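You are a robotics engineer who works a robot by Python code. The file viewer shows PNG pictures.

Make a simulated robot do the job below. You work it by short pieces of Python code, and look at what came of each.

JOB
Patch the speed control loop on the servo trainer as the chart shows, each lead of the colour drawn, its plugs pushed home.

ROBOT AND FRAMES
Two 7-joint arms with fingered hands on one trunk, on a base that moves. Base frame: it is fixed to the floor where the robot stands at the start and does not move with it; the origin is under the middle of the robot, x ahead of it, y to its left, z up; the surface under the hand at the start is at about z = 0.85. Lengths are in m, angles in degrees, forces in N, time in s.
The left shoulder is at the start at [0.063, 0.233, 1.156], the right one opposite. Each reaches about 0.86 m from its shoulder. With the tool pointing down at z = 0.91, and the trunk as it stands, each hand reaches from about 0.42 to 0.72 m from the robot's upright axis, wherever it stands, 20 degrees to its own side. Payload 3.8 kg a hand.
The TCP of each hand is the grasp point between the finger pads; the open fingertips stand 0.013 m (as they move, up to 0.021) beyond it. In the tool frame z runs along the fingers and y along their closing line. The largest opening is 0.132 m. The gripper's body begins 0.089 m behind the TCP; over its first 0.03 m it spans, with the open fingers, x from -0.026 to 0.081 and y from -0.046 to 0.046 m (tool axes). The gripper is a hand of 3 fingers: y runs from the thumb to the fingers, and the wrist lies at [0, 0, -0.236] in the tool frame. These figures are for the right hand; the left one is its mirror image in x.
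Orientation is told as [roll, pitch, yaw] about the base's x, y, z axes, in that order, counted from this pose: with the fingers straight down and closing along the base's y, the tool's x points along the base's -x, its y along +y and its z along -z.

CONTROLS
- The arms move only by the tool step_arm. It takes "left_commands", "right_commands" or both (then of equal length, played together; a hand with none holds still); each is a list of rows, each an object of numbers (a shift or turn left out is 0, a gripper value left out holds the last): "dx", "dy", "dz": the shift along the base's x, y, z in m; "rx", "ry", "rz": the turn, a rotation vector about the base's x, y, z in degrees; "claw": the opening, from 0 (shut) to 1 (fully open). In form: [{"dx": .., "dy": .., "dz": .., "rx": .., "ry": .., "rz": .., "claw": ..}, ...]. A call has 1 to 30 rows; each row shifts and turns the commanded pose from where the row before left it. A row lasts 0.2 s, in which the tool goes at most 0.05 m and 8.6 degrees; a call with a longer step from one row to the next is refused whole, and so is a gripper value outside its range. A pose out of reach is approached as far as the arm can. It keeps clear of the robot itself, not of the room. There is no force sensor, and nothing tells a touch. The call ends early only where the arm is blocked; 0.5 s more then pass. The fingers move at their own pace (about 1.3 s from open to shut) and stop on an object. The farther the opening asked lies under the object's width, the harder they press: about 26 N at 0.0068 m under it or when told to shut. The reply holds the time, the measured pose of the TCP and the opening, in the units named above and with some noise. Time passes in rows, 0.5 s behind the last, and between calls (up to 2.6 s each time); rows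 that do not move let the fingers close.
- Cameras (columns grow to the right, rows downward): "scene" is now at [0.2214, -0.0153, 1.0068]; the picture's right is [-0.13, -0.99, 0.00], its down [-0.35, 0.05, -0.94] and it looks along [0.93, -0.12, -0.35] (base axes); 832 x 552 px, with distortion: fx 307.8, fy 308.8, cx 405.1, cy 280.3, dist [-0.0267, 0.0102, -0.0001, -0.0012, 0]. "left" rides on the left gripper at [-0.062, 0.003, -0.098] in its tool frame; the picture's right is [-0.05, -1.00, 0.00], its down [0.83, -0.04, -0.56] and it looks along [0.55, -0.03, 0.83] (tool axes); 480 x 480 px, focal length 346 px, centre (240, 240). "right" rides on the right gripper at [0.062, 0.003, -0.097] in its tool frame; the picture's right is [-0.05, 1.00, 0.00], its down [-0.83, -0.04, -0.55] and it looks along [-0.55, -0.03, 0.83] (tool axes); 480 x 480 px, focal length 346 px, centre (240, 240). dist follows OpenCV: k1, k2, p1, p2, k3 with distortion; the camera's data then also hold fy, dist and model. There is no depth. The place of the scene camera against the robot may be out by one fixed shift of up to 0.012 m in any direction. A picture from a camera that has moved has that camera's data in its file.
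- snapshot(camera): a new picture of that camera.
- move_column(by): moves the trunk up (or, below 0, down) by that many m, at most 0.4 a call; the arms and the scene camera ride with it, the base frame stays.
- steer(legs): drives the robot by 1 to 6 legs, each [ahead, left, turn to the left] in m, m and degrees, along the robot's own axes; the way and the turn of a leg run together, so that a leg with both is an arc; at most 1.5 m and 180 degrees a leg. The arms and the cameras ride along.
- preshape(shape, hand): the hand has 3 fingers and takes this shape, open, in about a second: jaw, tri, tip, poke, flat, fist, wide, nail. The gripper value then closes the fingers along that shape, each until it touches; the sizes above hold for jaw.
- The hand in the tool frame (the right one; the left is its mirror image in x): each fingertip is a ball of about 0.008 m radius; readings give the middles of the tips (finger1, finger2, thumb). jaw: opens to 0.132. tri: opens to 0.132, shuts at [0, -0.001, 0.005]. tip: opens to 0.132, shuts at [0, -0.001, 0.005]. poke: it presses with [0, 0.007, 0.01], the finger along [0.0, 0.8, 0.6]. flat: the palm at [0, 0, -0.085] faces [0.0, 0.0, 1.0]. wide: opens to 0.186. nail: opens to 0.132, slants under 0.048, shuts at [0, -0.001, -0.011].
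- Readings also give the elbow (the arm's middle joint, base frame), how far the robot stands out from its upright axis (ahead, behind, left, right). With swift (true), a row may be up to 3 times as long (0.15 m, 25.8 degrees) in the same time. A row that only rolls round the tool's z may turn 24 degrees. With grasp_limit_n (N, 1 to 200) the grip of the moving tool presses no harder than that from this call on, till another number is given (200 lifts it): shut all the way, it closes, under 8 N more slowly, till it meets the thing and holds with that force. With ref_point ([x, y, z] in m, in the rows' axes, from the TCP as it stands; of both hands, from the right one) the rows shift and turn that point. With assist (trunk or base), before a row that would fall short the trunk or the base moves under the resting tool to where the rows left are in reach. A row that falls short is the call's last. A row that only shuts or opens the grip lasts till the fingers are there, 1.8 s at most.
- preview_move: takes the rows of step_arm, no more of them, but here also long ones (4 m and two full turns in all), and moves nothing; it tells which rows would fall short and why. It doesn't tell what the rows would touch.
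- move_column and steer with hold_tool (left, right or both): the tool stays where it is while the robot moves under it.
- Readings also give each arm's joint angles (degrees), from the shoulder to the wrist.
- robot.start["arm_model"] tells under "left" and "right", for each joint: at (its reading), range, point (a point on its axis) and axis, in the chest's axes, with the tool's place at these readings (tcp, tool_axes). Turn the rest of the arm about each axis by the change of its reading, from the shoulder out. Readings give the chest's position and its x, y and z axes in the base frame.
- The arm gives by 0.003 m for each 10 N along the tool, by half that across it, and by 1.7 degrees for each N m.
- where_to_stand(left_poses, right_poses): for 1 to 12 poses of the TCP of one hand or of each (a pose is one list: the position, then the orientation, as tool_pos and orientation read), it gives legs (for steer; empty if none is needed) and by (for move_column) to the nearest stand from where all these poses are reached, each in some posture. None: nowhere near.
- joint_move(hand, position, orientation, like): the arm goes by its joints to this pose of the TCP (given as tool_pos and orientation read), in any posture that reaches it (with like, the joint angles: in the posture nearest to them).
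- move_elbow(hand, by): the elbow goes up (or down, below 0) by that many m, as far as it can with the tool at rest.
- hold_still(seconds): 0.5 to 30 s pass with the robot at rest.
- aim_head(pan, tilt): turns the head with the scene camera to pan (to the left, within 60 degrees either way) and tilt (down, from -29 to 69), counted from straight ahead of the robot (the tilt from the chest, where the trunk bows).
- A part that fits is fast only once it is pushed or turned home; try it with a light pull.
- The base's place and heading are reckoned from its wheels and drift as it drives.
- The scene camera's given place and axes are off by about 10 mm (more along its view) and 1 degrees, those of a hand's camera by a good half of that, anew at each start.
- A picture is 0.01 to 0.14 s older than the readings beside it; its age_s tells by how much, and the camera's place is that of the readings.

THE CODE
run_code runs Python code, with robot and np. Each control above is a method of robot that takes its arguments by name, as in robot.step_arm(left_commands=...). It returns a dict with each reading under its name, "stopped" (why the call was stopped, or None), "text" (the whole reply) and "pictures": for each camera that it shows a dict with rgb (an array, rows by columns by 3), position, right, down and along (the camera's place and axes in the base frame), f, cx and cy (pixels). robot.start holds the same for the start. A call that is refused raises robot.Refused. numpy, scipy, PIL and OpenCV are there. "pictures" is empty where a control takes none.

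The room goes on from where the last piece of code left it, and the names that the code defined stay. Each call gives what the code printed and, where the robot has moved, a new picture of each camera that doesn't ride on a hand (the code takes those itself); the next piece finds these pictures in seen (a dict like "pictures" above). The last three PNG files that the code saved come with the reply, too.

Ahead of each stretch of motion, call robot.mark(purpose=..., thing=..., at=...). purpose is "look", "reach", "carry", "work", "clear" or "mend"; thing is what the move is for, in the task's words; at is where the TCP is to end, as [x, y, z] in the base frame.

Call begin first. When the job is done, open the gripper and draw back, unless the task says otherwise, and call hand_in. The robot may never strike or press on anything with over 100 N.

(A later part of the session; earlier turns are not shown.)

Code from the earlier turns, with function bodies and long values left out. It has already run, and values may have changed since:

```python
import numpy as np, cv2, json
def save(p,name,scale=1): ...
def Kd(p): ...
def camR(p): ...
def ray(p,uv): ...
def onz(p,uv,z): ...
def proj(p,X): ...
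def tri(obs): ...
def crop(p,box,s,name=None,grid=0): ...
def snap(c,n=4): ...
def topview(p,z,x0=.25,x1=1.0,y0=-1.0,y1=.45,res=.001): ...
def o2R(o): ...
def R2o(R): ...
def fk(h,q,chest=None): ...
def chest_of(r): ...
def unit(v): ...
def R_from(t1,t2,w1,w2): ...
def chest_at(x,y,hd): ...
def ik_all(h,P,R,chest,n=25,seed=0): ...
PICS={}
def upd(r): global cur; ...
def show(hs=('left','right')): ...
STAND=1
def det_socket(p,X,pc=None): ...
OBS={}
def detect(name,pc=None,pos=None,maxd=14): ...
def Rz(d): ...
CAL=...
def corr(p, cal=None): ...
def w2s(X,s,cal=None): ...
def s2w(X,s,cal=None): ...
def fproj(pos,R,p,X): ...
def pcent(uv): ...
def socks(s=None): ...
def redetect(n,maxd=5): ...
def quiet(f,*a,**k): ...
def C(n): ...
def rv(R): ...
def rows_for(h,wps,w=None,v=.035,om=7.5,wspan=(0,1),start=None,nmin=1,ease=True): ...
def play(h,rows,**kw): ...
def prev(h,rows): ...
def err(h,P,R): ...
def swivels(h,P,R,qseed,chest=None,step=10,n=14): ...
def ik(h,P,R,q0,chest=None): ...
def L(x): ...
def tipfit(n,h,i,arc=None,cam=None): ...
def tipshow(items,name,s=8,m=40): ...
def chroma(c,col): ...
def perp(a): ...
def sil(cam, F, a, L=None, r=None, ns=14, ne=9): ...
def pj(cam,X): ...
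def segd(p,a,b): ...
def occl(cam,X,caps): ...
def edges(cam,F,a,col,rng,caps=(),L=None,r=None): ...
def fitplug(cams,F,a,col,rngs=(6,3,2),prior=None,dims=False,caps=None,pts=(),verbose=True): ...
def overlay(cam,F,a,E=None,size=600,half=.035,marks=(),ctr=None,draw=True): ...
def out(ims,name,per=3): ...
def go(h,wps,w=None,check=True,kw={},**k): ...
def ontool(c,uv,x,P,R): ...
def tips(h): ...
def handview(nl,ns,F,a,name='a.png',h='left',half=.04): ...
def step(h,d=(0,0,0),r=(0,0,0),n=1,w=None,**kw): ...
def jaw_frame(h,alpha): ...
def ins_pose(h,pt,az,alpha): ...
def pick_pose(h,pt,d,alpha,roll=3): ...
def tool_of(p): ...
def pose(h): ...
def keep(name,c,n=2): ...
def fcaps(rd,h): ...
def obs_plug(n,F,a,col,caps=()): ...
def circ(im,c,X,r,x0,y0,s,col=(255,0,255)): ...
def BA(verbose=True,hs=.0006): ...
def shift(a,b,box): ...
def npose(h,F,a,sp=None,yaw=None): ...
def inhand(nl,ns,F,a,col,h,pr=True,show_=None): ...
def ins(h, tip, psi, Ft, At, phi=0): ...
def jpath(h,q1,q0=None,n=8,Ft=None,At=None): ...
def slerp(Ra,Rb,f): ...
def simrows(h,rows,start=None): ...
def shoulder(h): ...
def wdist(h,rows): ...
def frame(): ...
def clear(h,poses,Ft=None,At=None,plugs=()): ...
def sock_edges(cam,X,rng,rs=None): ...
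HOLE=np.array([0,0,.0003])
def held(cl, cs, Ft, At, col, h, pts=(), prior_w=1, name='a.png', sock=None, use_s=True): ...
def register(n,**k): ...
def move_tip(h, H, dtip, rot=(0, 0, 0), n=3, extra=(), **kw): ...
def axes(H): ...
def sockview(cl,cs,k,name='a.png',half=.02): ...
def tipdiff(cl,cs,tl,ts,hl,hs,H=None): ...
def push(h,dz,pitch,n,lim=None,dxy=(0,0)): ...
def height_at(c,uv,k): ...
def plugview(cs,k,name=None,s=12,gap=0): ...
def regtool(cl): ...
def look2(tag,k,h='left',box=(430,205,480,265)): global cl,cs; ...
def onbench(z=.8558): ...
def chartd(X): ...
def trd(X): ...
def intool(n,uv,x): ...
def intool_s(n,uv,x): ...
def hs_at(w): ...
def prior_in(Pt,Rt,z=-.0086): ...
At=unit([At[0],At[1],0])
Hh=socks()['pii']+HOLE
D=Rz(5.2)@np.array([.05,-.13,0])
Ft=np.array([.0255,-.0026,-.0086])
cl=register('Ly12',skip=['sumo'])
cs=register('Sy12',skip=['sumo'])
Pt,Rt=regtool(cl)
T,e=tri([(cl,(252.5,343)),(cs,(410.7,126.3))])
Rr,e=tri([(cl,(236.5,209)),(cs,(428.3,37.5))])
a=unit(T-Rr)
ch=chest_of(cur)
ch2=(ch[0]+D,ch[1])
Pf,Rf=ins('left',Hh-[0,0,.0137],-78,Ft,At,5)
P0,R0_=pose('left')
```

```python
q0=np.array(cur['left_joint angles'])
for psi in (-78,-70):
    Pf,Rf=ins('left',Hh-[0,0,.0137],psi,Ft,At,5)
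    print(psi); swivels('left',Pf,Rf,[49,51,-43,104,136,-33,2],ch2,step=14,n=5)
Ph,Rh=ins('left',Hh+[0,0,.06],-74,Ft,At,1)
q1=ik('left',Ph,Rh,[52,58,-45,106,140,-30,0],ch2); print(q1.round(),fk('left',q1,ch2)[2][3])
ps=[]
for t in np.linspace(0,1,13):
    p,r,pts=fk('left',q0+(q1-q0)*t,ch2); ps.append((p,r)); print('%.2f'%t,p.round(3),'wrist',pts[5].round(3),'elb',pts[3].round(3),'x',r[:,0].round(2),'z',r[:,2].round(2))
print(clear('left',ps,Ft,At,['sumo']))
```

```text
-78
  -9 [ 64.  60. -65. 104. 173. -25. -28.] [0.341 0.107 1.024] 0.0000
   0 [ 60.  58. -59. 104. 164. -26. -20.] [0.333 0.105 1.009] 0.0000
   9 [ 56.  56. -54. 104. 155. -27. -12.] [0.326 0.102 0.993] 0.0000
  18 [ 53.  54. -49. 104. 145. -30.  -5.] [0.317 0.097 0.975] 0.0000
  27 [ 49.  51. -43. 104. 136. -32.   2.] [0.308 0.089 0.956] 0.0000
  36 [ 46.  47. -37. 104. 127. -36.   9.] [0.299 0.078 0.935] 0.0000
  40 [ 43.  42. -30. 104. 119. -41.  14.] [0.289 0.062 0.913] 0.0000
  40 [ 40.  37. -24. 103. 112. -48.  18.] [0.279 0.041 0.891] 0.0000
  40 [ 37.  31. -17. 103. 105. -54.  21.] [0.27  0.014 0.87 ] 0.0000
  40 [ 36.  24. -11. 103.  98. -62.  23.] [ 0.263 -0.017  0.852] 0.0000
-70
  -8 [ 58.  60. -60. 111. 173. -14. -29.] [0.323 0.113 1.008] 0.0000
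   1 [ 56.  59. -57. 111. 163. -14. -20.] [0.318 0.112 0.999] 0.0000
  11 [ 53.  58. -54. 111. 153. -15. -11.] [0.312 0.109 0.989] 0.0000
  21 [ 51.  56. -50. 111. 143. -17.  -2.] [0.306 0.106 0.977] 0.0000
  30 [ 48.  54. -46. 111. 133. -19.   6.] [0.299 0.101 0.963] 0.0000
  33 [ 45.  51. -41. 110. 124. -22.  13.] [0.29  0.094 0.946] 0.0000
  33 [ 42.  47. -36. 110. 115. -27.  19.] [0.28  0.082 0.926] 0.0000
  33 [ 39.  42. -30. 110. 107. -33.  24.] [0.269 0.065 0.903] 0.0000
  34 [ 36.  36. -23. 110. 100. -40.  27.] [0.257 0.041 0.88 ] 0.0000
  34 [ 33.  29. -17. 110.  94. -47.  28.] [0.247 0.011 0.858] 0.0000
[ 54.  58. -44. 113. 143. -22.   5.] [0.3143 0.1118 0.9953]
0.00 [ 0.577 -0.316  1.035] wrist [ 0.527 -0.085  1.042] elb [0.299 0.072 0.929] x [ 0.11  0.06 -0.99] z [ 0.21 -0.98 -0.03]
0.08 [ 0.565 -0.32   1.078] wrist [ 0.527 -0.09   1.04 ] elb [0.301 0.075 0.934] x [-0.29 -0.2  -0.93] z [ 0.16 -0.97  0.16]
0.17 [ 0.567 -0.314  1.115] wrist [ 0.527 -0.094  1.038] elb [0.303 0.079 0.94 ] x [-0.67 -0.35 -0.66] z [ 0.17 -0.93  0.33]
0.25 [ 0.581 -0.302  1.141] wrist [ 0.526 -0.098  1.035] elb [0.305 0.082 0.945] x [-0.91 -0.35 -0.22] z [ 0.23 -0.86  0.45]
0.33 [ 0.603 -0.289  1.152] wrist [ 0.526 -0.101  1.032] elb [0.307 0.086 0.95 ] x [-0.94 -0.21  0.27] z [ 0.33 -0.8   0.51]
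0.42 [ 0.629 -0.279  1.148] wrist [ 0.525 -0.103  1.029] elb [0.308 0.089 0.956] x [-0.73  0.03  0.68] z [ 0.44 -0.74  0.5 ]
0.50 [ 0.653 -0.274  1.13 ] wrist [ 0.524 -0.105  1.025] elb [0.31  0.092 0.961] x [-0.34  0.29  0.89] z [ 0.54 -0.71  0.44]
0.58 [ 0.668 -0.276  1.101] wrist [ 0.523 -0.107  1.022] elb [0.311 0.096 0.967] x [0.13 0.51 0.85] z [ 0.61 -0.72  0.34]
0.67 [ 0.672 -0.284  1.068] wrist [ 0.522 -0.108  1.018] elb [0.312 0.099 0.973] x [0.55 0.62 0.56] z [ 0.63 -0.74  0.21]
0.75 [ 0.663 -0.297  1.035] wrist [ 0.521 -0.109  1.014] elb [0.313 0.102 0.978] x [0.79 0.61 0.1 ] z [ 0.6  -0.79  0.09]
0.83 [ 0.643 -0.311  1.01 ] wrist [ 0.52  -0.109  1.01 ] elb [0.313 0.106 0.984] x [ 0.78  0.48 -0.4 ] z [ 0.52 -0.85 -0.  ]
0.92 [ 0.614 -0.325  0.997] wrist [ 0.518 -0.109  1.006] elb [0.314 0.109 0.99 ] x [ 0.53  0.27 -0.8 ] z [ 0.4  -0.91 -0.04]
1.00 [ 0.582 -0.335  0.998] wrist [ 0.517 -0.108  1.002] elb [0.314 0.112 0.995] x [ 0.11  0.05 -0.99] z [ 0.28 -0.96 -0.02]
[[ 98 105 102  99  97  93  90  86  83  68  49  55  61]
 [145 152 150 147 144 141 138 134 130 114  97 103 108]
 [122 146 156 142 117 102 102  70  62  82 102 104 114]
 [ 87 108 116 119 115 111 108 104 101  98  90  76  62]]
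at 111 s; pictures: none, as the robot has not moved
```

```python
for psi in (-78,-72):
    Pf,Rf=ins('left',Hh-[0,0,.0137],psi,Ft,At,5)
    print(psi); swivels('left',Pf,Rf,[85,62,-90,104,-145,-28,-65],ch2,step=14,n=5)
for pit,zz in((0,.05),(0,.0)):
    Ph,Rh=ins('left',Hh+[0,0,zz],-74,Ft,At,pit)
    print('hover',zz); swivels('left',Ph,Rh,[85,62,-90,104,-145,-28,-65],ch2,step=14,n=4)
```

```text
-78
  15 [ 111.   54. -132.  104. -109.  -51.  -87.] [0.432 0.033 1.187] 0.0000
  23 [ 106.   57. -123.  104. -115.  -45.  -84.] [0.42  0.054 1.169] 0.0000
  31 [ 100.   60. -115.  104. -122.  -40.  -80.] [0.409 0.07  1.15 ] 0.0000
  35 [  94.   62. -107.  105. -129.  -36.  -75.] [0.398 0.083 1.131] 0.0000
  27 [  88.   63.  -99.  105. -136.  -33.  -69.] [0.388 0.092 1.112] 0.0000
  19 [  83.   63.  -92.  105. -144.  -30.  -63.] [0.378 0.099 1.095] 0.0000
  11 [  78.   63.  -85.  105. -153.  -28.  -56.] [0.369 0.103 1.079] 0.0000
   2 [  74.   62.  -79.  105. -162.  -26.  -49.] [0.361 0.106 1.063] 0.0000
  -7 [  70.   62.  -73.  105. -171.  -26.  -41.] [0.353 0.107 1.048] 0.0000
-72
  24 [ 104.   59. -122.  109. -104.  -42.  -95.] [0.415 0.062 1.166] 0.0000
  33 [  98.   61. -114.  110. -109.  -37.  -92.] [0.402 0.078 1.146] 0.0000
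  34 [  92.   63. -105.  110. -115.  -32.  -88.] [0.39  0.091 1.126] 0.0000
  34 [  86.   64.  -97.  110. -122.  -27.  -84.] [0.379 0.1   1.106] 0.0000
  33 [  80.   64.  -90.  110. -130.  -24.  -78.] [0.369 0.106 1.089] 0.0000
  25 [  76.   64.  -83.  110. -139.  -21.  -71.] [0.36  0.11  1.073] 0.0000
  15 [  72.   64.  -78.  110. -148.  -19.  -63.] [0.352 0.112 1.059] 0.0000
   6 [  68.   63.  -73.  110. -158.  -18.  -55.] [0.345 0.113 1.046] 0.0000
  -3 [  65.   62.  -69.  110. -167.  -17.  -46.] [0.339 0.114 1.035] 0.0000
 -12 [  62.   61.  -65.  109. -177.  -17.  -37.] [0.333 0.113 1.024] 0.0000
hover 0.05
  31 [ 106.   65. -116.  113. -111.  -41.  -86.] [0.394 0.084 1.183] 0.0000
  31 [  99.   67. -107.  113. -116.  -36.  -83.] [0.384 0.097 1.162] 0.0000
  31 [  92.   68.  -98.  113. -123.  -32.  -78.] [0.375 0.106 1.141] 0.0000
  31 [  86.   68.  -90.  113. -129.  -28.  -73.] [0.366 0.113 1.122] 0.0000
  26 [  81.   68.  -83.  113. -137.  -25.  -67.] [0.358 0.118 1.104] 0.0000
  18 [  76.   67.  -77.  113. -146.  -23.  -60.] [0.351 0.121 1.087] 0.0000
   9 [  72.   67.  -71.  113. -155.  -21.  -52.] [0.344 0.122 1.072] 0.0000
   0 [  68.   66.  -66.  113. -164.  -20.  -44.] [0.339 0.122 1.058] 0.0000
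  -9 [  64.   64.  -61.  113. -173.  -19.  -35.] [0.333 0.122 1.045] 0.0000
hover 0.0
  29 [ 100.   60. -117.  107. -112.  -45.  -89.] [0.407 0.072 1.15 ] 0.0000
  36 [  94.   62. -108.  107. -117.  -40.  -86.] [0.395 0.086 1.13 ] 0.0000
  36 [  87.   64. -100.  108. -124.  -35.  -82.] [0.383 0.097 1.11 ] 0.0000
  32 [  82.   64.  -92.  108. -131.  -32.  -76.] [0.371 0.104 1.091] 0.0000
  24 [  76.   64.  -85.  108. -139.  -28.  -70.] [0.361 0.109 1.073] 0.0000
  16 [  71.   63.  -78.  108. -148.  -26.  -63.] [0.352 0.112 1.057] 0.0000
   7 [  67.   62.  -72.  107. -157.  -24.  -56.] [0.343 0.113 1.041] 0.0000
  -1 [  63.   61.  -67.  107. -166.  -23.  -48.] [0.335 0.113 1.027] 0.0000
 -11 [  60.   60.  -62.  107. -175.  -23.  -40.] [0.328 0.112 1.013] 0.0000
at 111 s; pictures: none, as the robot has not moved
```

```python
Ph,Rh=ins('left',Hh+[0,0,.06],-76,Ft,At,0)
q1=ik('left',Ph,Rh,[88,68,-92,113,-128,-30,-74],ch2); print(q1.round(),fk('left',q1,ch2)[2][3])
ps=[]
for t in np.linspace(0,1,11):
    p,r,pts=fk('left',q0+(q1-q0)*t,ch2); ps.append((p,r)); print('%.2f'%t,p.round(3),'wrist',pts[5].round(3),'elb',pts[3].round(3),'x',r[:,0].round(2),'z',r[:,2].round(2))
print(clear('left',ps,Ft,At,['sumo']))
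```

```text
[  91.   69.  -94.  112. -131.  -31.  -70.] [0.3712 0.1096 1.1385]
0.00 [ 0.577 -0.316  1.035] wrist [ 0.527 -0.085  1.042] elb [0.299 0.072 0.929] x [ 0.11  0.06 -0.99] z [ 0.21 -0.98 -0.03]
0.10 [ 0.596 -0.336  1.022] wrist [ 0.531 -0.11   1.043] elb [0.317 0.076 0.948] x [ 0.06  0.11 -0.99] z [ 0.27 -0.96 -0.09]
0.20 [ 0.612 -0.351  1.012] wrist [ 0.533 -0.13   1.042] elb [0.332 0.079 0.968] x [ 0.04  0.15 -0.99] z [ 0.33 -0.93 -0.13]
0.30 [ 0.624 -0.36   1.005] wrist [ 0.533 -0.145  1.038] elb [0.345 0.083 0.988] x [ 0.03  0.17 -0.99] z [ 0.39 -0.91 -0.14]
0.40 [ 0.633 -0.366  1.001] wrist [ 0.532 -0.154  1.033] elb [0.356 0.086 1.009] x [ 0.04  0.17 -0.98] z [ 0.43 -0.89 -0.13]
0.50 [ 0.637 -0.368  0.999] wrist [ 0.531 -0.159  1.026] elb [0.365 0.09  1.031] x [ 0.06  0.16 -0.99] z [ 0.45 -0.89 -0.11]
0.60 [ 0.637 -0.367  1.   ] wrist [ 0.53  -0.157  1.019] elb [0.371 0.094 1.053] x [ 0.09  0.14 -0.99] z [ 0.45 -0.89 -0.08]
0.70 [ 0.631 -0.364  1.001] wrist [ 0.529 -0.151  1.012] elb [0.374 0.097 1.075] x [ 0.12  0.11 -0.99] z [ 0.43 -0.9  -0.05]
0.80 [ 0.619 -0.358  1.001] wrist [ 0.528 -0.14   1.006] elb [0.376 0.101 1.097] x [ 0.13  0.08 -0.99] z [ 0.39 -0.92 -0.02]
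0.90 [ 0.603 -0.348  1.   ] wrist [ 0.526 -0.124  1.001] elb [0.375 0.105 1.118] x [ 0.14  0.05 -0.99] z [ 0.32 -0.95 -0.01]
1.00 [ 0.582 -0.335  0.998] wrist [ 0.524 -0.105  0.998] elb [0.371 0.11  1.139] x [ 0.12  0.03 -0.99] z [ 0.24 -0.97  0.  ]
[[ 98  86  76  69  65  63  63  64  64  63  61]
 [145 133 124 117 113 111 111 111 112 111 108]
 [122 116 113 110 109 108 107 107 107 109 113]
 [ 87  93  99  93  87  80  76  74  75  76  63]]
at 111 s; pictures: none, as the robot has not moved
```

```python
r=upd(robot.steer(legs=[[.05,-.13,0]])); print(r['text'][:300]); show(['left'])
STAND+=1; print(STAND, CAL['stand'])
keep('S2a','scene',2); keep('L2a','left',2)
save(PICS['L2a'],'a.png',2)
```

```text
time: 113.2
left_tool_pos: [0.5741, -0.3154, 1.0349]
left_orientation: [75.4, -82.9, -153.4]
left_width: 0.0048
left_shape: nail
left_fingertips: [[-0.012, 0.01, -0.0098], [0.0125, 0.0109, -0.011], [0.0, -0.0119, -0.0124]]
left_joint angles: [44.8, 44.1, -17.8, 112.7, -65.8, 46.1, -147.7]
left_elbow
t 113.2 stopped None base [0.1134, -0.3747, 5.1] chest [0.1329, -0.3712, 1.138] head [4.9, 25.0]
left [0.5741, -0.3154, 1.0349] [75.4, -82.9, -153.4] w 0.0048 q [44.8, 44.1, -17.8, 112.7, -65.8, 46.1, -147.7] elb [0.2979, 0.0714, 0.9295] 
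   tips [[-0.012, 0.01, -0.0098], [0.0125, 0.0109, -0.011], [0.0, -0.0119, -0.0124]]
2 {0: array([0., 0., 0.]), 1: array([ 0.0017, -0.0013,  0.0001])}
at 113 s; pictures: scene, a.png
```

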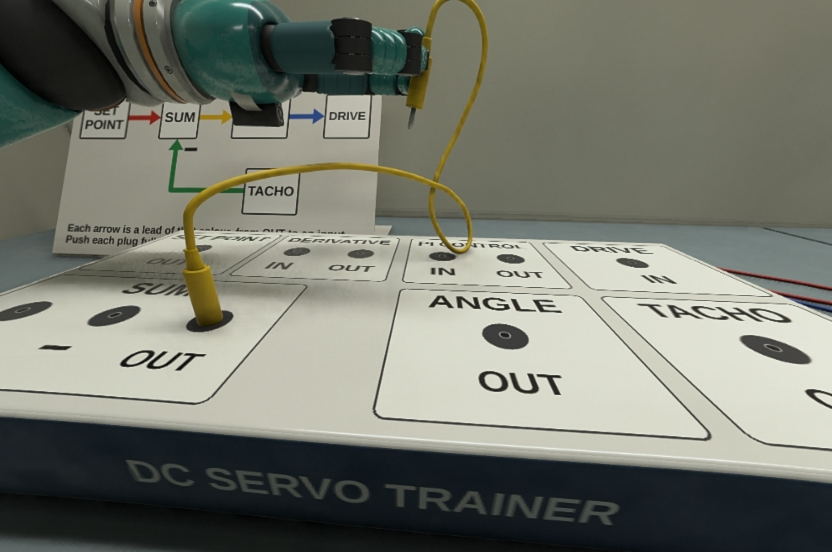

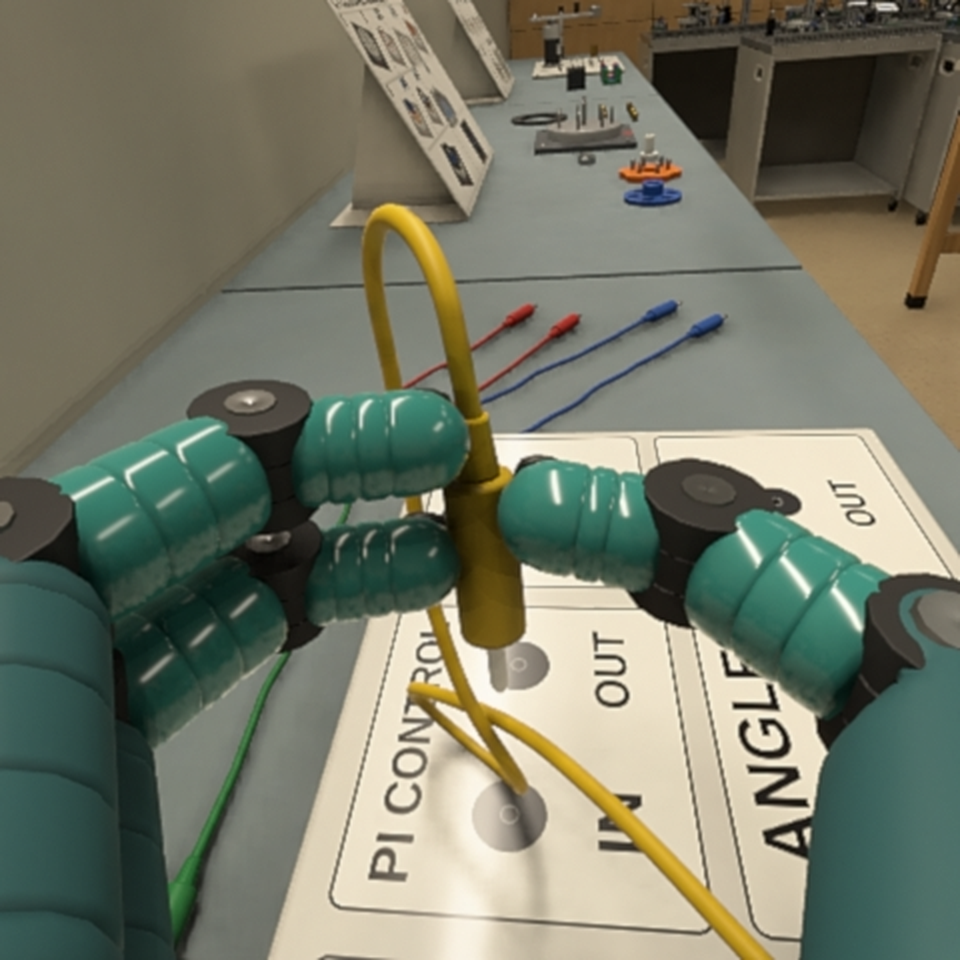

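```python
redetect('S2a',8); 
for k in ['sumo','setp','pii']: OBS['S2a'].pop(k,None)
redetect('L2a',8)
for k in list(OBS['L2a']):
    if k not in('pii',): OBS['L2a'].pop(k)
redetect('Ly12',8)
for k in list(OBS['Ly12']):
    if k not in('deri','dero','tacho'): OBS['Ly12'].pop(k)
BA()
print(socks())
cl=register('L2a',skip=['sumo']); cs=register('S2a',skip=['sumo'])
for nm,u1,u2 in [('bottom',(261,394),(462,251)),('far',(206,345),(470,228)),('top',(195,105),(455,-5))]:
    print(nm,tri([(cl,u1),(cs,u2)]))
```

```text
S2a summ [113.65 315.61] d 1.4 a 1.02
S2a angle [505.02 336.12] d 4.3 a 1.03
S2a deri [296.58 251.42] d 1.3 a 0.99
S2a dero [360.26 253.43] d 1.5 a 1.02
S2a pii [442.23 256.05] d 2.3 a 1.06
S2a pio [510.22 258.39] d 2.5 a 1.00
S2a drive [632.02 262.57] d 3.5 a 0.97
Ly12 tacho [320.73 186.95] d 1.9 a 0.92
Ly12 deri [177.22 399.04] d 2.1 a 1.00
Ly12 dero [195.06 327.41] d 1.0 a 0.99
cost 51.7 n 190
scene [ -2.6   8.8   0.6  11.1 -10.9  -8.2   6.4  -1.1  -3.9] +- [1.  4.4 1.8 0.7 1.6 0.7 1.1 1.2 4.6]
left [-0.3 -0.3 -1.2  1.2  2.8 13.8] +- [0.4 0.4 0.6 1.8 1.6 1.6]
right [-1.9 -0.8 -6.2 -4.   2.3  4.9] +- [2.2 2.1 2.  4.7 4.4 2.7]
stands {0: array([0., 0., 0.]), 1: array([ 2.1, -1.2, -0. ]), 2: array([ 1.3, -2.6, -1.2])} z 0.8985 [0.0008 0.0008 0.0005]
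{'y1F:L2': 0.5, 'tip0:L3': 1.9, 'tip1:L3': 0.7, 'tip2:L3': 0.6, 'tip0:L6': 2.6, 'tip1:L6': 2.0, 'tip2:L6': 1.3, 'stip2:S3': 2.1, 'stip0:S3': 1.4, 'stip1:S3': 0.8, 'stip2:S4': 0.9, 'stip0:S4': 0.7, 'stip1:S4': 0.9, 'stip1:S6': 1.0, 'stip2:S6': 0.6, 'stip1:S10': 1.4, 'stip2:S10': 0.5}
{'L2': array([-0.1,  0.3, -0.5]), 'L5': array([-0.6,  0.4,  0.5]), 'L6': array([ 0.6, -0.3,  0. ]), 'L9': array([-0.1,  0.2,  0.8]), 'Ly12': array([ 0.1, -0.5, -0.3])}
y1F [0.5467 0.0372 0.855 ] [0.0009 0.0007 0.0007]
y2F [0.5198 0.0401 0.8545] [0.001  0.001  0.0006]
y2B [0.5266 0.0689 0.8547] [0.001  0.0009 0.0007]
{'sump': array([ 0.4419, -0.1023,  0.8985]), 'summ': array([ 0.4477, -0.1582,  0.8985]), 'sumo': array([ 0.4534, -0.2139,  0.8985]), 'angle': array([ 0.4695, -0.3673,  0.8985]), 'tacho': array([ 0.4823, -0.4915,  0.8985]), 'setp': array([ 0.5566, -0.1113,  0.8985]), 'deri': array([ 0.5664, -0.2029,  0.8985]), 'dero': array([ 0.5722, -0.2588,  0.8985]), 'pii': array([ 0.579 , -0.3275,  0.8985]), 'pio': array([ 0.5849, -0.3832,  0.8985]), 'drive': array([ 0.5949, -0.4797,  0.8985])}
L2a reg [-0.37  0.26  0.14  0.1   0.72  0.02  0.16] {'tacho': 20, 'pii': 31, 'pio': 30} rms 0.47
S2a reg [-0.05 -0.01 -0.16  0.16 -0.02  0.05  0.03] {'sump': 27, 'summ': 36, 'angle': 36, 'tacho': 36, 'setp': 17, 'deri': 36, 'dero': 36, 'pii': 36, 'pio': 36, 'drive': 36} rms 0.11
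bottom (array([ 0.5768, -0.3396,  0.902 ]), [array([-0.4674, -8.5239]), array([-5.3228,  2.8402])])
far (array([ 0.6134, -0.3511,  0.9161]), [array([0.0031, 3.8389]), array([ 2.2235, -1.5654])])
top (array([ 0.5883, -0.3268,  1.0726]), [array([-0.643 ,  2.8485]), array([ 0.5148, -1.7594])])
at 113 s; pictures: none, as the robot has not moved
```

```python
ch=chest_of(cur); q0=np.array(cur['left_joint angles'])
for psi in (-78,-90,-100):
    Pq,Rq=ins('left',np.array([.49,-.35,.975]),psi,Ft,At,0)
    print(psi,Pq); swivels('left',Pq,Rq,[100,65,-110,118,-120,-35,-80],ch,step=16,n=4)
```

```text
-78 [ 0.4913 -0.3585  1.0143]
  13 [  70.   71.  -71.  130. -138.  -13.  -70.] [0.326 0.139 1.085] 0.0000
  13 [  75.   72.  -77.  130. -128.  -16.  -79.] [0.333 0.137 1.101] 0.0000
  13 [  82.   73.  -85.  131. -119.  -19.  -87.] [0.341 0.133 1.12 ] 0.0000
  13 [  89.   73.  -94.  131. -112.  -24.  -93.] [0.352 0.127 1.143] 0.0000
  13 [  98.   72. -104.  130. -107.  -29.  -97.] [0.363 0.117 1.167] 0.0000
  13 [ 106.   70. -115.  130. -103.  -35. -100.] [0.375 0.103 1.193] 0.0000
  14 [ 114.   67. -125.  130.  -99.  -42. -102.] [0.388 0.083 1.219] 0.0000
  11 [ 122.   62. -135.  130.  -95.  -50. -104.] [0.401 0.057 1.246] 0.0000
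   2 [ 129.   56. -144.  129.  -92.  -59. -104.] [0.414 0.024 1.27 ] 0.0000
-90 [ 0.4895 -0.3586  1.0143]
  -3 [ 133.   48. -150.  120. -105.  -67.  -90.] [ 0.427 -0.014  1.286] 0.0000
   5 [ 127.   55. -142.  120. -110.  -59.  -87.] [0.417 0.023 1.266] 0.0000
  14 [ 121.   61. -133.  120. -116.  -52.  -83.] [0.406 0.052 1.242] 0.0000
  23 [ 114.   65. -123.  120. -123.  -45.  -79.] [0.395 0.075 1.218] 0.0000
  23 [ 107.   68. -114.  121. -129.  -40.  -73.] [0.385 0.093 1.194] 0.0000
  23 [ 100.   69. -104.  121. -136.  -36.  -67.] [0.375 0.106 1.171] 0.0000
  19 [  93.   70.  -95.  121. -144.  -33.  -60.] [0.366 0.115 1.149] 0.0000
  11 [  86.   70.  -87.  121. -153.  -30.  -52.] [0.358 0.121 1.127] 0.0000
   2 [  80.   70.  -79.  121. -162.  -29.  -44.] [0.35  0.125 1.107] 0.0000
-100 [ 0.488  -0.3584  1.0143]
  -7 [ 134.   41. -154.  111. -112.  -77.  -82.] [ 0.439 -0.052  1.29 ] 0.0000
   1 [ 130.   48. -146.  111. -118.  -69.  -78.] [ 0.432 -0.013  1.274] 0.0000
   9 [ 125.   54. -137.  112. -125.  -62.  -74.] [0.424 0.019 1.254] 0.0000
  18 [ 119.   59. -128.  112. -131.  -56.  -69.] [0.415 0.046 1.231] 0.0000
  25 [ 112.   62. -119.  112. -139.  -51.  -63.] [0.405 0.067 1.207] 0.0000
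  17 [ 105.   65. -109.  112. -146.  -48.  -56.] [0.396 0.083 1.183] 0.0000
  10 [  98.   66. -100.  112. -154.  -45.  -49.] [0.388 0.095 1.159] 0.0000
   2 [  91.   66.  -90.  112. -162.  -43.  -42.] [0.379 0.103 1.135] 0.0000
  -6 [  84.   66.  -81.  112. -170.  -42.  -35.] [0.371 0.109 1.112] 0.0000
at 113 s; pictures: none, as the robot has not moved
```

```python
Pq,Rq=ins('left',np.array([.495,-.355,.992]),-88,Ft,At,0)
q1=ik('left',Pq,Rq,[100,69,-104,121,-134,-34,-69],ch); print(q1.round(),fk('left',q1,ch)[2][3])
ps=[fk('left',q0+(q1-q0)*t,ch)[:2] for t in np.linspace(0,1,11)]
print(np.array([p for p,_ in ps]).round(3)); print(clear('left',ps,Ft,At,['sumo']))
r=upd(robot.joint_move(hand='left',position=L(Pq),orientation=L(R2o(Rq)),like=L(q1))); show(['left'])
keep('L2b','left',2); keep('S2b','scene',1); save(PICS['L2b'],'a.png',2)
```

```text
[ 101.   70. -103.  123. -132.  -33.  -68.] [0.373  0.1068 1.1785]
[[ 0.575 -0.315  1.036]
 [ 0.587 -0.343  1.029]
 [ 0.594 -0.365  1.025]
 [ 0.598 -0.381  1.023]
 [ 0.598 -0.393  1.023]
 [ 0.592 -0.399  1.025]
 [ 0.582 -0.401  1.027]
 [ 0.567 -0.399  1.029]
 [ 0.547 -0.392  1.031]
 [ 0.523 -0.38   1.031]
 [ 0.495 -0.364  1.031]]
[[ 99  93  89  87  87  88  90  92  94  94  94]
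 [146 141 137 135 135 136 138 140 141 142 142]
 [122 127 136 143 151 157 164 170 176 183 190]
 [ 87  95  99  93  86  79  72  69  65  62  58]]
Traceback (most recent call last):
  File "code105", line 5, in <module>
    r=upd(robot.joint_move(hand='left',position=L(Pq),orientation=L(R2o(Rq)),like=L(q1))); show(['left'])
          ~~~~~~~~~~~~~~~~^^^^^^^^^^^^^^^^^^^^^^^^^^^^^^^^^^^^^^^^^^^^^^^^^^^^^^^^^^^^^^
Refused: it found no way there; nothing moved
at 113 s; pictures: scene
```

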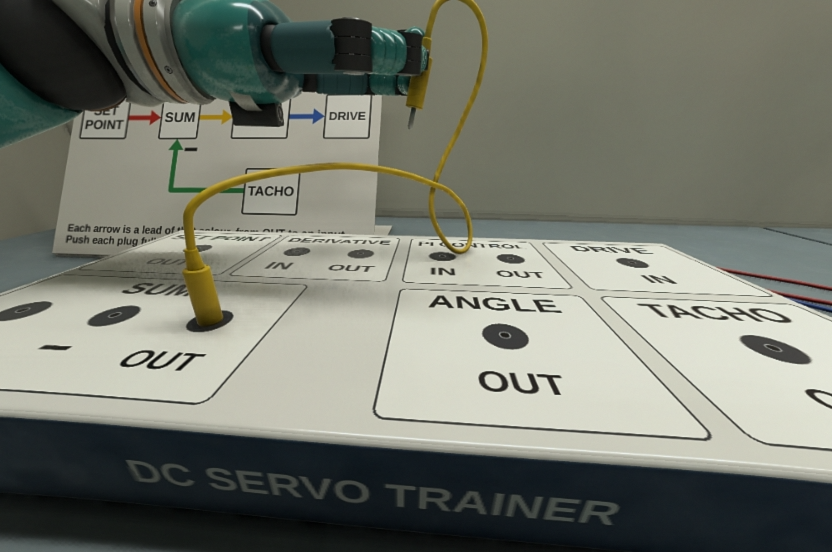

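```python
P0,R0_=pose('left')
for tip,psi in (((.495,-.355,.992),-88),((.495,-.355,.992),-78),((.52,-.355,.992),-78),((.54,-.35,.992),-78)):
    Pq,Rq=ins('left',np.array(tip),psi,Ft,At,0)
    rows=rows_for('left',[(Pq,Rq)],start=(P0,R0_),v=.02); print(tip,psi); prev('left',rows)
print(R2o(Rq), np.abs(o2R(R2o(Rq))-Rq).max())
```

```text
(0.495, -0.355, 0.992) -88
7 rows: every row is in reach
left fingertips at the last pose, as now bent (base frame): [[0.504, -0.356, 1.045], [0.508, -0.355, 1.022], [0.483, -0.355, 1.031]]
(0.495, -0.355, 0.992) -78
7 rows: every row is in reach
left fingertips at the last pose, as now bent (base frame): [[0.503, -0.355, 1.045], [0.507, -0.353, 1.022], [0.483, -0.357, 1.031]]
(0.52, -0.355, 0.992) -78
6 rows: every row is in reach
left fingertips at the last pose, as now bent (base frame): [[0.528, -0.355, 1.045], [0.532, -0.353, 1.021], [0.508, -0.357, 1.031]]
(0.54, -0.35, 0.992) -78
5 rows: every row is in reach
left fingertips at the last pose, as now bent (base frame): [[0.548, -0.35, 1.045], [0.552, -0.348, 1.021], [0.528, -0.352, 1.031]]
[  90.      -83.0459 -168.    ] 4.163336342344337e-16
at 113 s; pictures: scene
```

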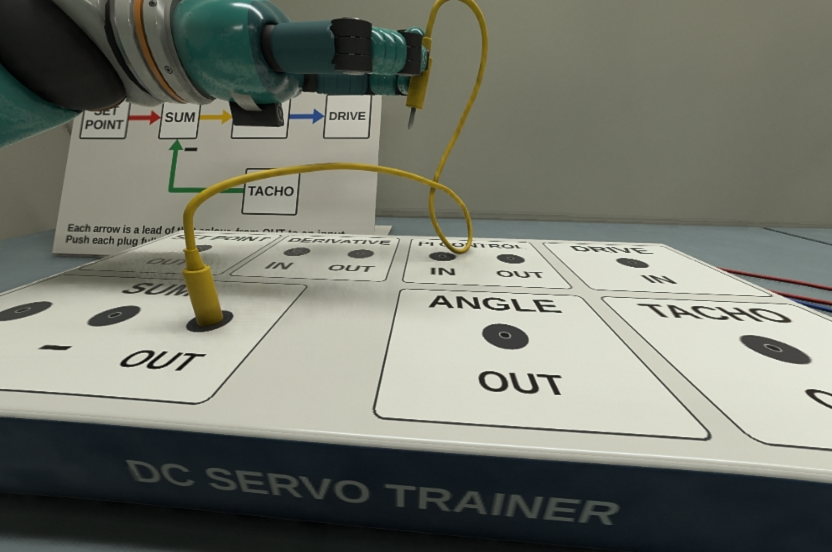

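```python
done=False
for tip,psi,seed in (((.505,-.355,.995),-76,[84,72,-87,130,-120,-20,-86]),((.52,-.355,.995),-72,[80,72,-82,126,-118,-16,-88]),((.54,-.35,.995),-70,[80,70,-82,122,-120,-16,-86])):
    Pq,Rq=ins('left',np.array(tip),psi,Ft,At,0); q1=ik('left',Pq,Rq,seed,ch)
    ps=[fk('left',q0+(q1-q0)*t,ch)[:2] for t in np.linspace(0,1,11)]
    print(tip,psi,q1.round(),fk('left',q1,ch)[2][3],clear('left',ps,Ft,At,['sumo']).min(1))
    try:
        r=upd(robot.joint_move(hand='left',position=L(Pq),orientation=L(R2o(Rq)),like=L(q1))); show(['left']); done=True; break
    except robot.Refused as e: print('refused',e)
if done: keep('L2b','left',2); keep('S2b','scene',1); save(PICS['L2b'],'a.png',2)
```

```text
(0.505, -0.355, 0.995) -76 [  82.   72.  -81.  131. -113.  -16.  -90.] [0.3443 0.1315 1.1226] [ 86 133 122  54]
refused it found no way there; nothing moved
(0.52, -0.355, 0.995) -72 [  68.   69.  -64.  130. -111.   -6.  -95.] [0.3302 0.1331 1.072 ] [ 86 133 122  54]
refused it found no way there; nothing moved
(0.54, -0.35, 0.995) -70 [  68.   68.  -62.  128. -114.   -5.  -91.] [0.3317 0.131  1.0679] [ 84 132 121  59]
refused it found no way there; nothing moved
at 113 s; pictures: scene
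```

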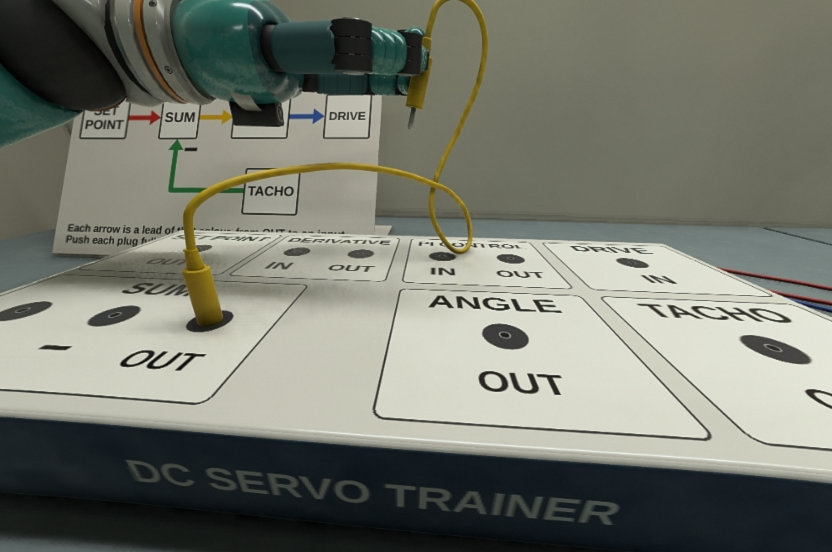

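```python
def elbow_circle(h,P,R,ch,n=13):
    # wrist bend (right, up) of the hand against the forearm, for elbow heights
    p,r,pts=fk(h,np.array(cur[h+'_joint angles']),ch); S_=pts[1]; l1=np.linalg.norm(pts[3]-S_); l2=np.linalg.norm(pts[5]-pts[3])
    W=P-.236*R[:,2]; d=np.linalg.norm(W-S_); u=(W-S_)/d; a_=(l1*l1-l2*l2+d*d)/(2*d); rr=np.sqrt(l1*l1-a_*a_)
    dn=unit(np.array([0,0,-1.])+u*u[2]); sd=np.cross(u,dn)*(1 if h=='left' else -1); sd*=np.sign(sd[1])*(1 if h=='left' else -1) if abs(sd[1])>.1 else 1
    for t in np.linspace(20,120,n):
        E_=S_+u*a_+rr*(np.cos(np.radians(t))*dn+np.sin(np.radians(t))*sd); f=unit(W-E_); g=R.T@f
        print('%.0f'%t,E_.round(3),'bend y %.0f x %.0f'%tuple(np.degrees(np.arcsin(g[[1,0]]))))
for psi in(-62,-68,-74):
    Pq,Rq=ins('left',np.array([.50,-.36,.995]),psi,Ft,At,0); print(psi); elbow_circle('left',Pq,Rq,ch,9)
```

```text
-62
20 [ 0.212 -0.04   0.828] bend y 25 x -40
32 [0.229 0.013 0.853] bend y 17 x -35
45 [0.249 0.058 0.889] bend y 8 x -28
58 [0.271 0.094 0.933] bend y 0 x -20
70 [0.294 0.118 0.984] bend y -7 x -11
82 [0.318 0.13  1.039] bend y -13 x -1
95 [0.34  0.128 1.095] bend y -19 x 10
108 [0.36  0.114 1.151] bend y -22 x 20
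120 [0.377 0.087 1.203] bend y -24 x 31
-68
20 [ 0.225 -0.04   0.831] bend y 32 x -38
32 [0.238 0.013 0.856] bend y 24 x -33
45 [0.254 0.059 0.891] bend y 17 x -27
58 [0.273 0.095 0.935] bend y 10 x -18
70 [0.294 0.12  0.986] bend y 3 x -9
82 [0.315 0.133 1.04 ] bend y -3 x 1
95 [0.335 0.132 1.097] bend y -8 x 11
108 [0.354 0.119 1.152] bend y -11 x 22
120 [0.371 0.093 1.204] bend y -14 x 33
-74
20 [ 0.239 -0.04   0.835] bend y 38 x -37
32 [0.249 0.012 0.86 ] bend y 32 x -32
45 [0.263 0.058 0.894] bend y 25 x -25
58 [0.279 0.094 0.938] bend y 19 x -17
70 [0.297 0.119 0.988] bend y 13 x -7
82 [0.316 0.132 1.042] bend y 8 x 2
95 [0.335 0.132 1.098] bend y 3 x 13
108 [0.353 0.12  1.152] bend y -1 x 23
120 [0.369 0.096 1.203] bend y -4 x 34
at 113 s; pictures: none, as the robot has not moved
```

```python
Pq,Rq=ins('left',np.array([.497,-.362,.997]),-69.5,Ft,At,0)
r=go('left',[(Pq,Rq)],v=.022)
r=upd(robot.move_elbow(hand='left',by=.21)); print(r['stopped']); show(['left'])
keep('L2b','left',2); keep('S2b','scene',1); save(PICS['L2b'],'a.png',2)
```

```text
t 114.7 stopped None base [0.1136, -0.3752, 5.1] chest [0.1331, -0.3728, 1.1379] head [4.9, 25.0]
left [0.5008, -0.374, 1.0353] [88.4, -83.4, -157.7] w 0.0048 q [39.0, 45.1, -28.0, 135.6, -108.2, 28.2, -110.0] elb [0.2696, 0.0761, 0.9179] 
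   tips [[-0.0115, 0.01, -0.011], [0.0125, 0.0109, -0.011], [0.0, -0.0119, -0.0124]]
err mm [ 1.8 -2.4 -0.6] deg [0.07 0.27 0.19]
None
t 116.2 stopped None base [0.1136, -0.3752, 5.1] chest [0.1334, -0.3728, 1.1379] head [4.9, 25.0]
left [0.5008, -0.3741, 1.0358] [89.5, -83.1, -158.8] w 0.0046 q [56.0, 63.1, -50.4, 136.4, -153.6, 7.4, -56.3] elb [0.3119, 0.1243, 1.0217] 
   tips [[-0.0115, 0.01, -0.011], [0.0118, 0.01, -0.0117], [0.0, -0.0119, -0.0124]]
at 116 s; pictures: scene, a.png
```

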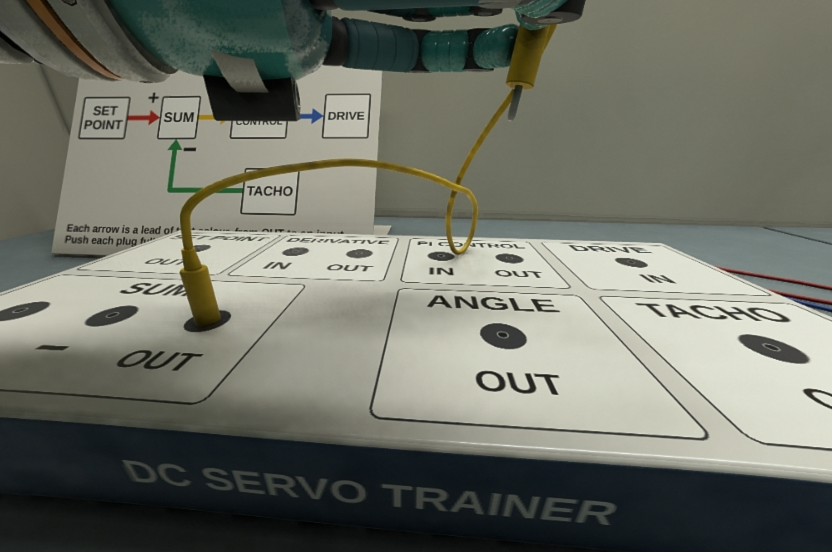

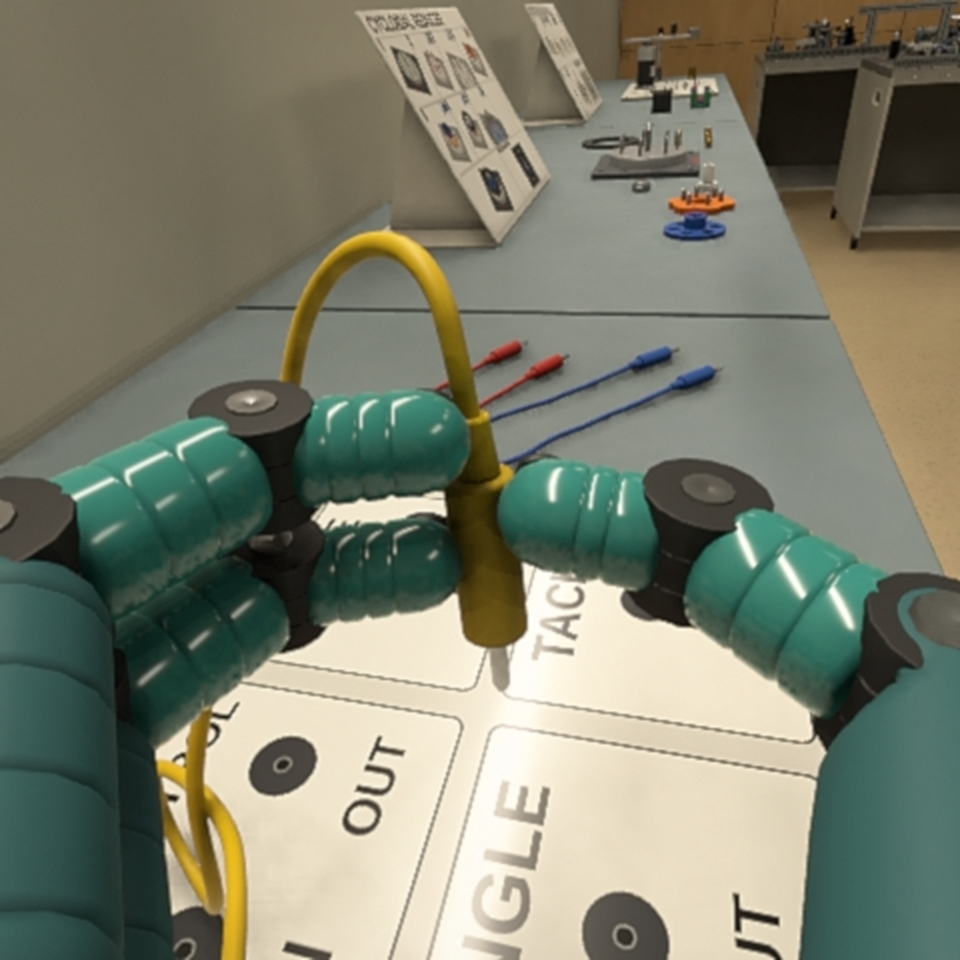

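```python
ch=chest_of(cur); q0=np.array(cur['left_joint angles']); p0,r0,_=fk('left',q0,ch)
ps=[fk('left',q0+np.array([0,0,0,-3.,0,-18,0])*t,ch)[:2] for t in np.linspace(0,1,5)]
for p,r_ in ps: print(p.round(3),r_[:,2].round(2),r_[:,0].round(2))
rows=rows_for('left',ps[1:],start=(p0,r0),v=.018,om=5); prev('left',rows)
```

```text
[ 0.501 -0.373  1.038] [ 0.35 -0.94 -0.  ] [ 0.11  0.04 -0.99]
[ 0.496 -0.375  1.049] [ 0.32 -0.95  0.05] [ 0.13 -0.01 -0.99]
[ 0.49  -0.375  1.06 ] [ 0.28 -0.95  0.11] [ 0.15 -0.07 -0.99]
[ 0.484 -0.375  1.071] [ 0.24 -0.96  0.16] [ 0.17 -0.12 -0.98]
[ 0.478 -0.373  1.082] [ 0.2  -0.96  0.21] [ 0.18 -0.18 -0.97]
5 rows: every row is in reach
left fingertips at the last pose, as now bent (base frame): [[0.482, -0.358, 1.092], [0.486, -0.362, 1.069], [0.462, -0.364, 1.078]]
at 116 s; pictures: scene
```

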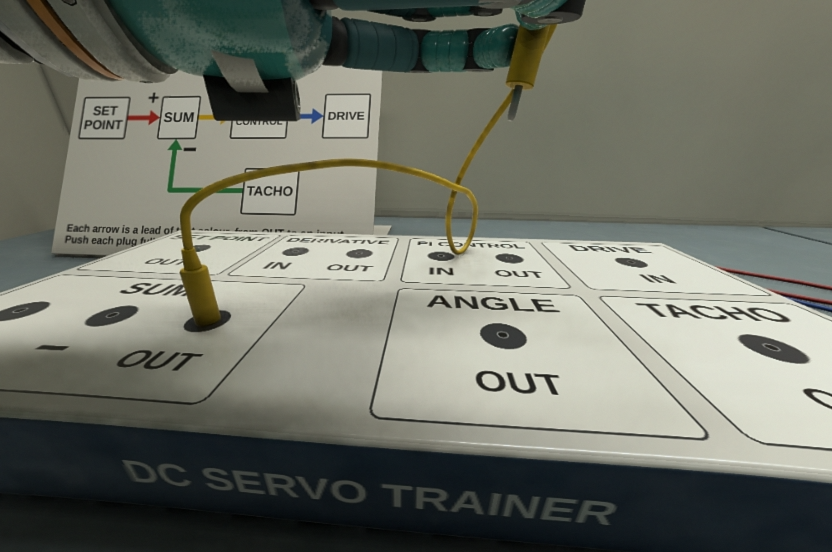

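```python
r=play('left',rows); show(['left'])
if cur['left_joint angles'][5]<-3:
    r=upd(robot.move_elbow(hand='left',by=.13)); print(r['stopped']); show(['left'])
keep('L2c','left',2); keep('S2c','scene',1); save(PICS['L2c'],'a.png',2)
```

```text
t 117.7 stopped None base [0.1136, -0.3752, 5.1] chest [0.1334, -0.3727, 1.1374] head [4.9, 25.0]
left [0.4766, -0.3722, 1.0812] [147.8, -75.2, 134.2] w 0.0046 q [58.4, 64.7, -53.4, 133.5, -144.0, -12.2, -65.2] elb [0.3149, 0.1292, 1.028] 
   tips [[-0.0115, 0.01, -0.011], [0.0118, 0.01, -0.0117], [0.0, -0.0119, -0.0124]]
None
t 119.7 stopped None base [0.1136, -0.3752, 5.1] chest [0.1334, -0.3734, 1.1371] head [4.9, 25.0]
left [0.4768, -0.3724, 1.081] [148.1, -75.2, 133.8] w 0.0045 q [93.6, 71.3, -96.3, 133.8, -103.2, -35.8, -101.7] elb [0.3618, 0.1147, 1.1545] 
   tips [[-0.0115, 0.01, -0.011], [0.0118, 0.01, -0.0117], [0.0, -0.0119, -0.0124]]
at 120 s; pictures: scene, a.png
```

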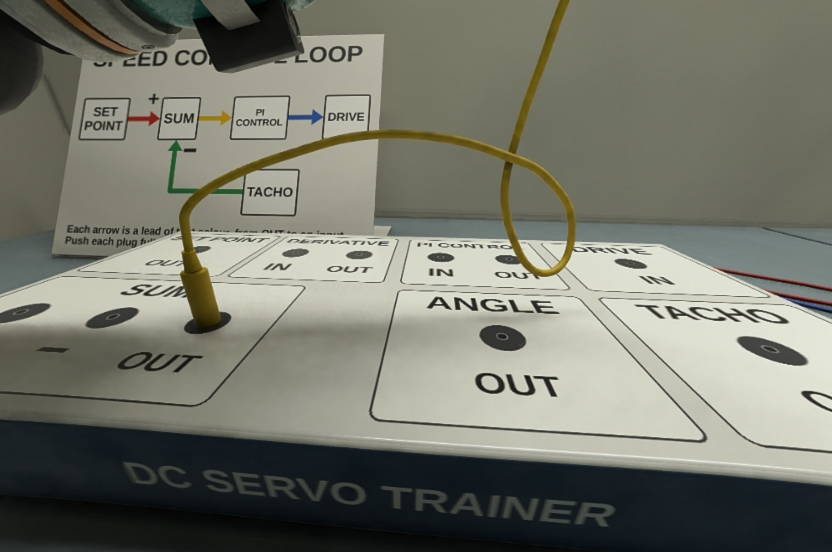

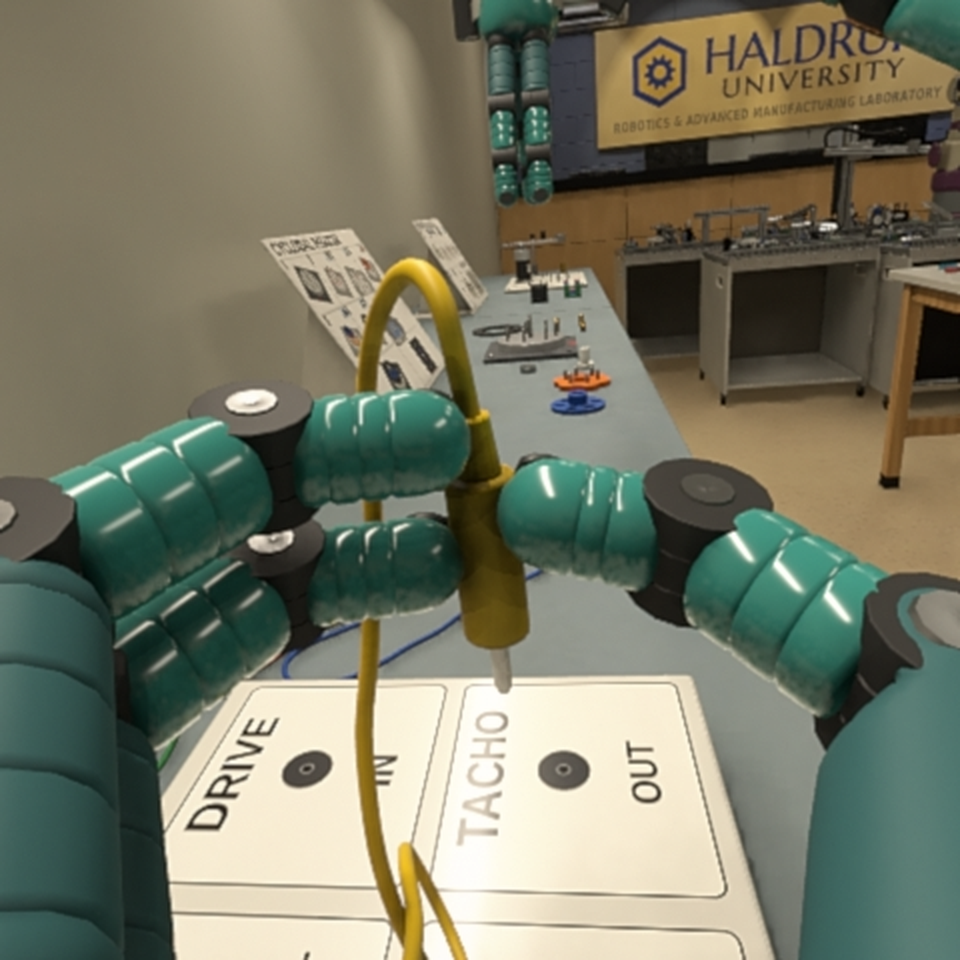

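```python
Hh=socks()['pii']+HOLE; tipt=np.array([.0385,-.0058,-.013])
At=unit([.99,-.135,0])
_,Rf=ins('left',Hh,-77,Ft,At,3); Pf=Hh+[0,0,.028]-Rf@tipt
_,Rm=ins('left',Hh,-76,Ft,At,0)
wps=[(np.array([.484,-.368,1.028]),Rm),(np.array([.54,-.35,1.0]),Rf),(Pf,Rf)]
rows=rows_for('left',wps,v=.018,om=5); print(clear('left',simrows('left',rows),Ft,At,['sumo']))
r=go('left',wps,v=.018,om=5)
keep('L2d','left',2); keep('S2d','scene',1); save(PICS['L2d'],'a.png',2)
```

```text
[[ 92  89  89  87  79  74  68  61  52  41  32  28]
 [140 137 137 135 127 121 116 109  99  89  80  76]
 [234 227 219 209 193 177 162 147 132 117 105  99]
 [ 58  52  48  44  39  39  43  44  46  50  55  57]]
t 122.6 stopped None base [0.1136, -0.3752, 5.1] chest [0.1332, -0.3734, 1.1375] head [4.9, 25.0]
left [0.5825, -0.3441, 0.9666] [68.7, -81.5, -145.8] w 0.0045 q [100.0, 63.4, -109.6, 109.0, -120.7, -36.2, -79.6] elb [0.3972, 0.0829, 1.1597] 
   tips [[-0.0115, 0.01, -0.011], [0.0118, 0.01, -0.0117], [0.0, -0.0119, -0.0124]]
err mm [ 1.3 -0.3  0.3] deg [ 0.08 -0.22  0.15]
at 123 s; pictures: scene, a.png
```

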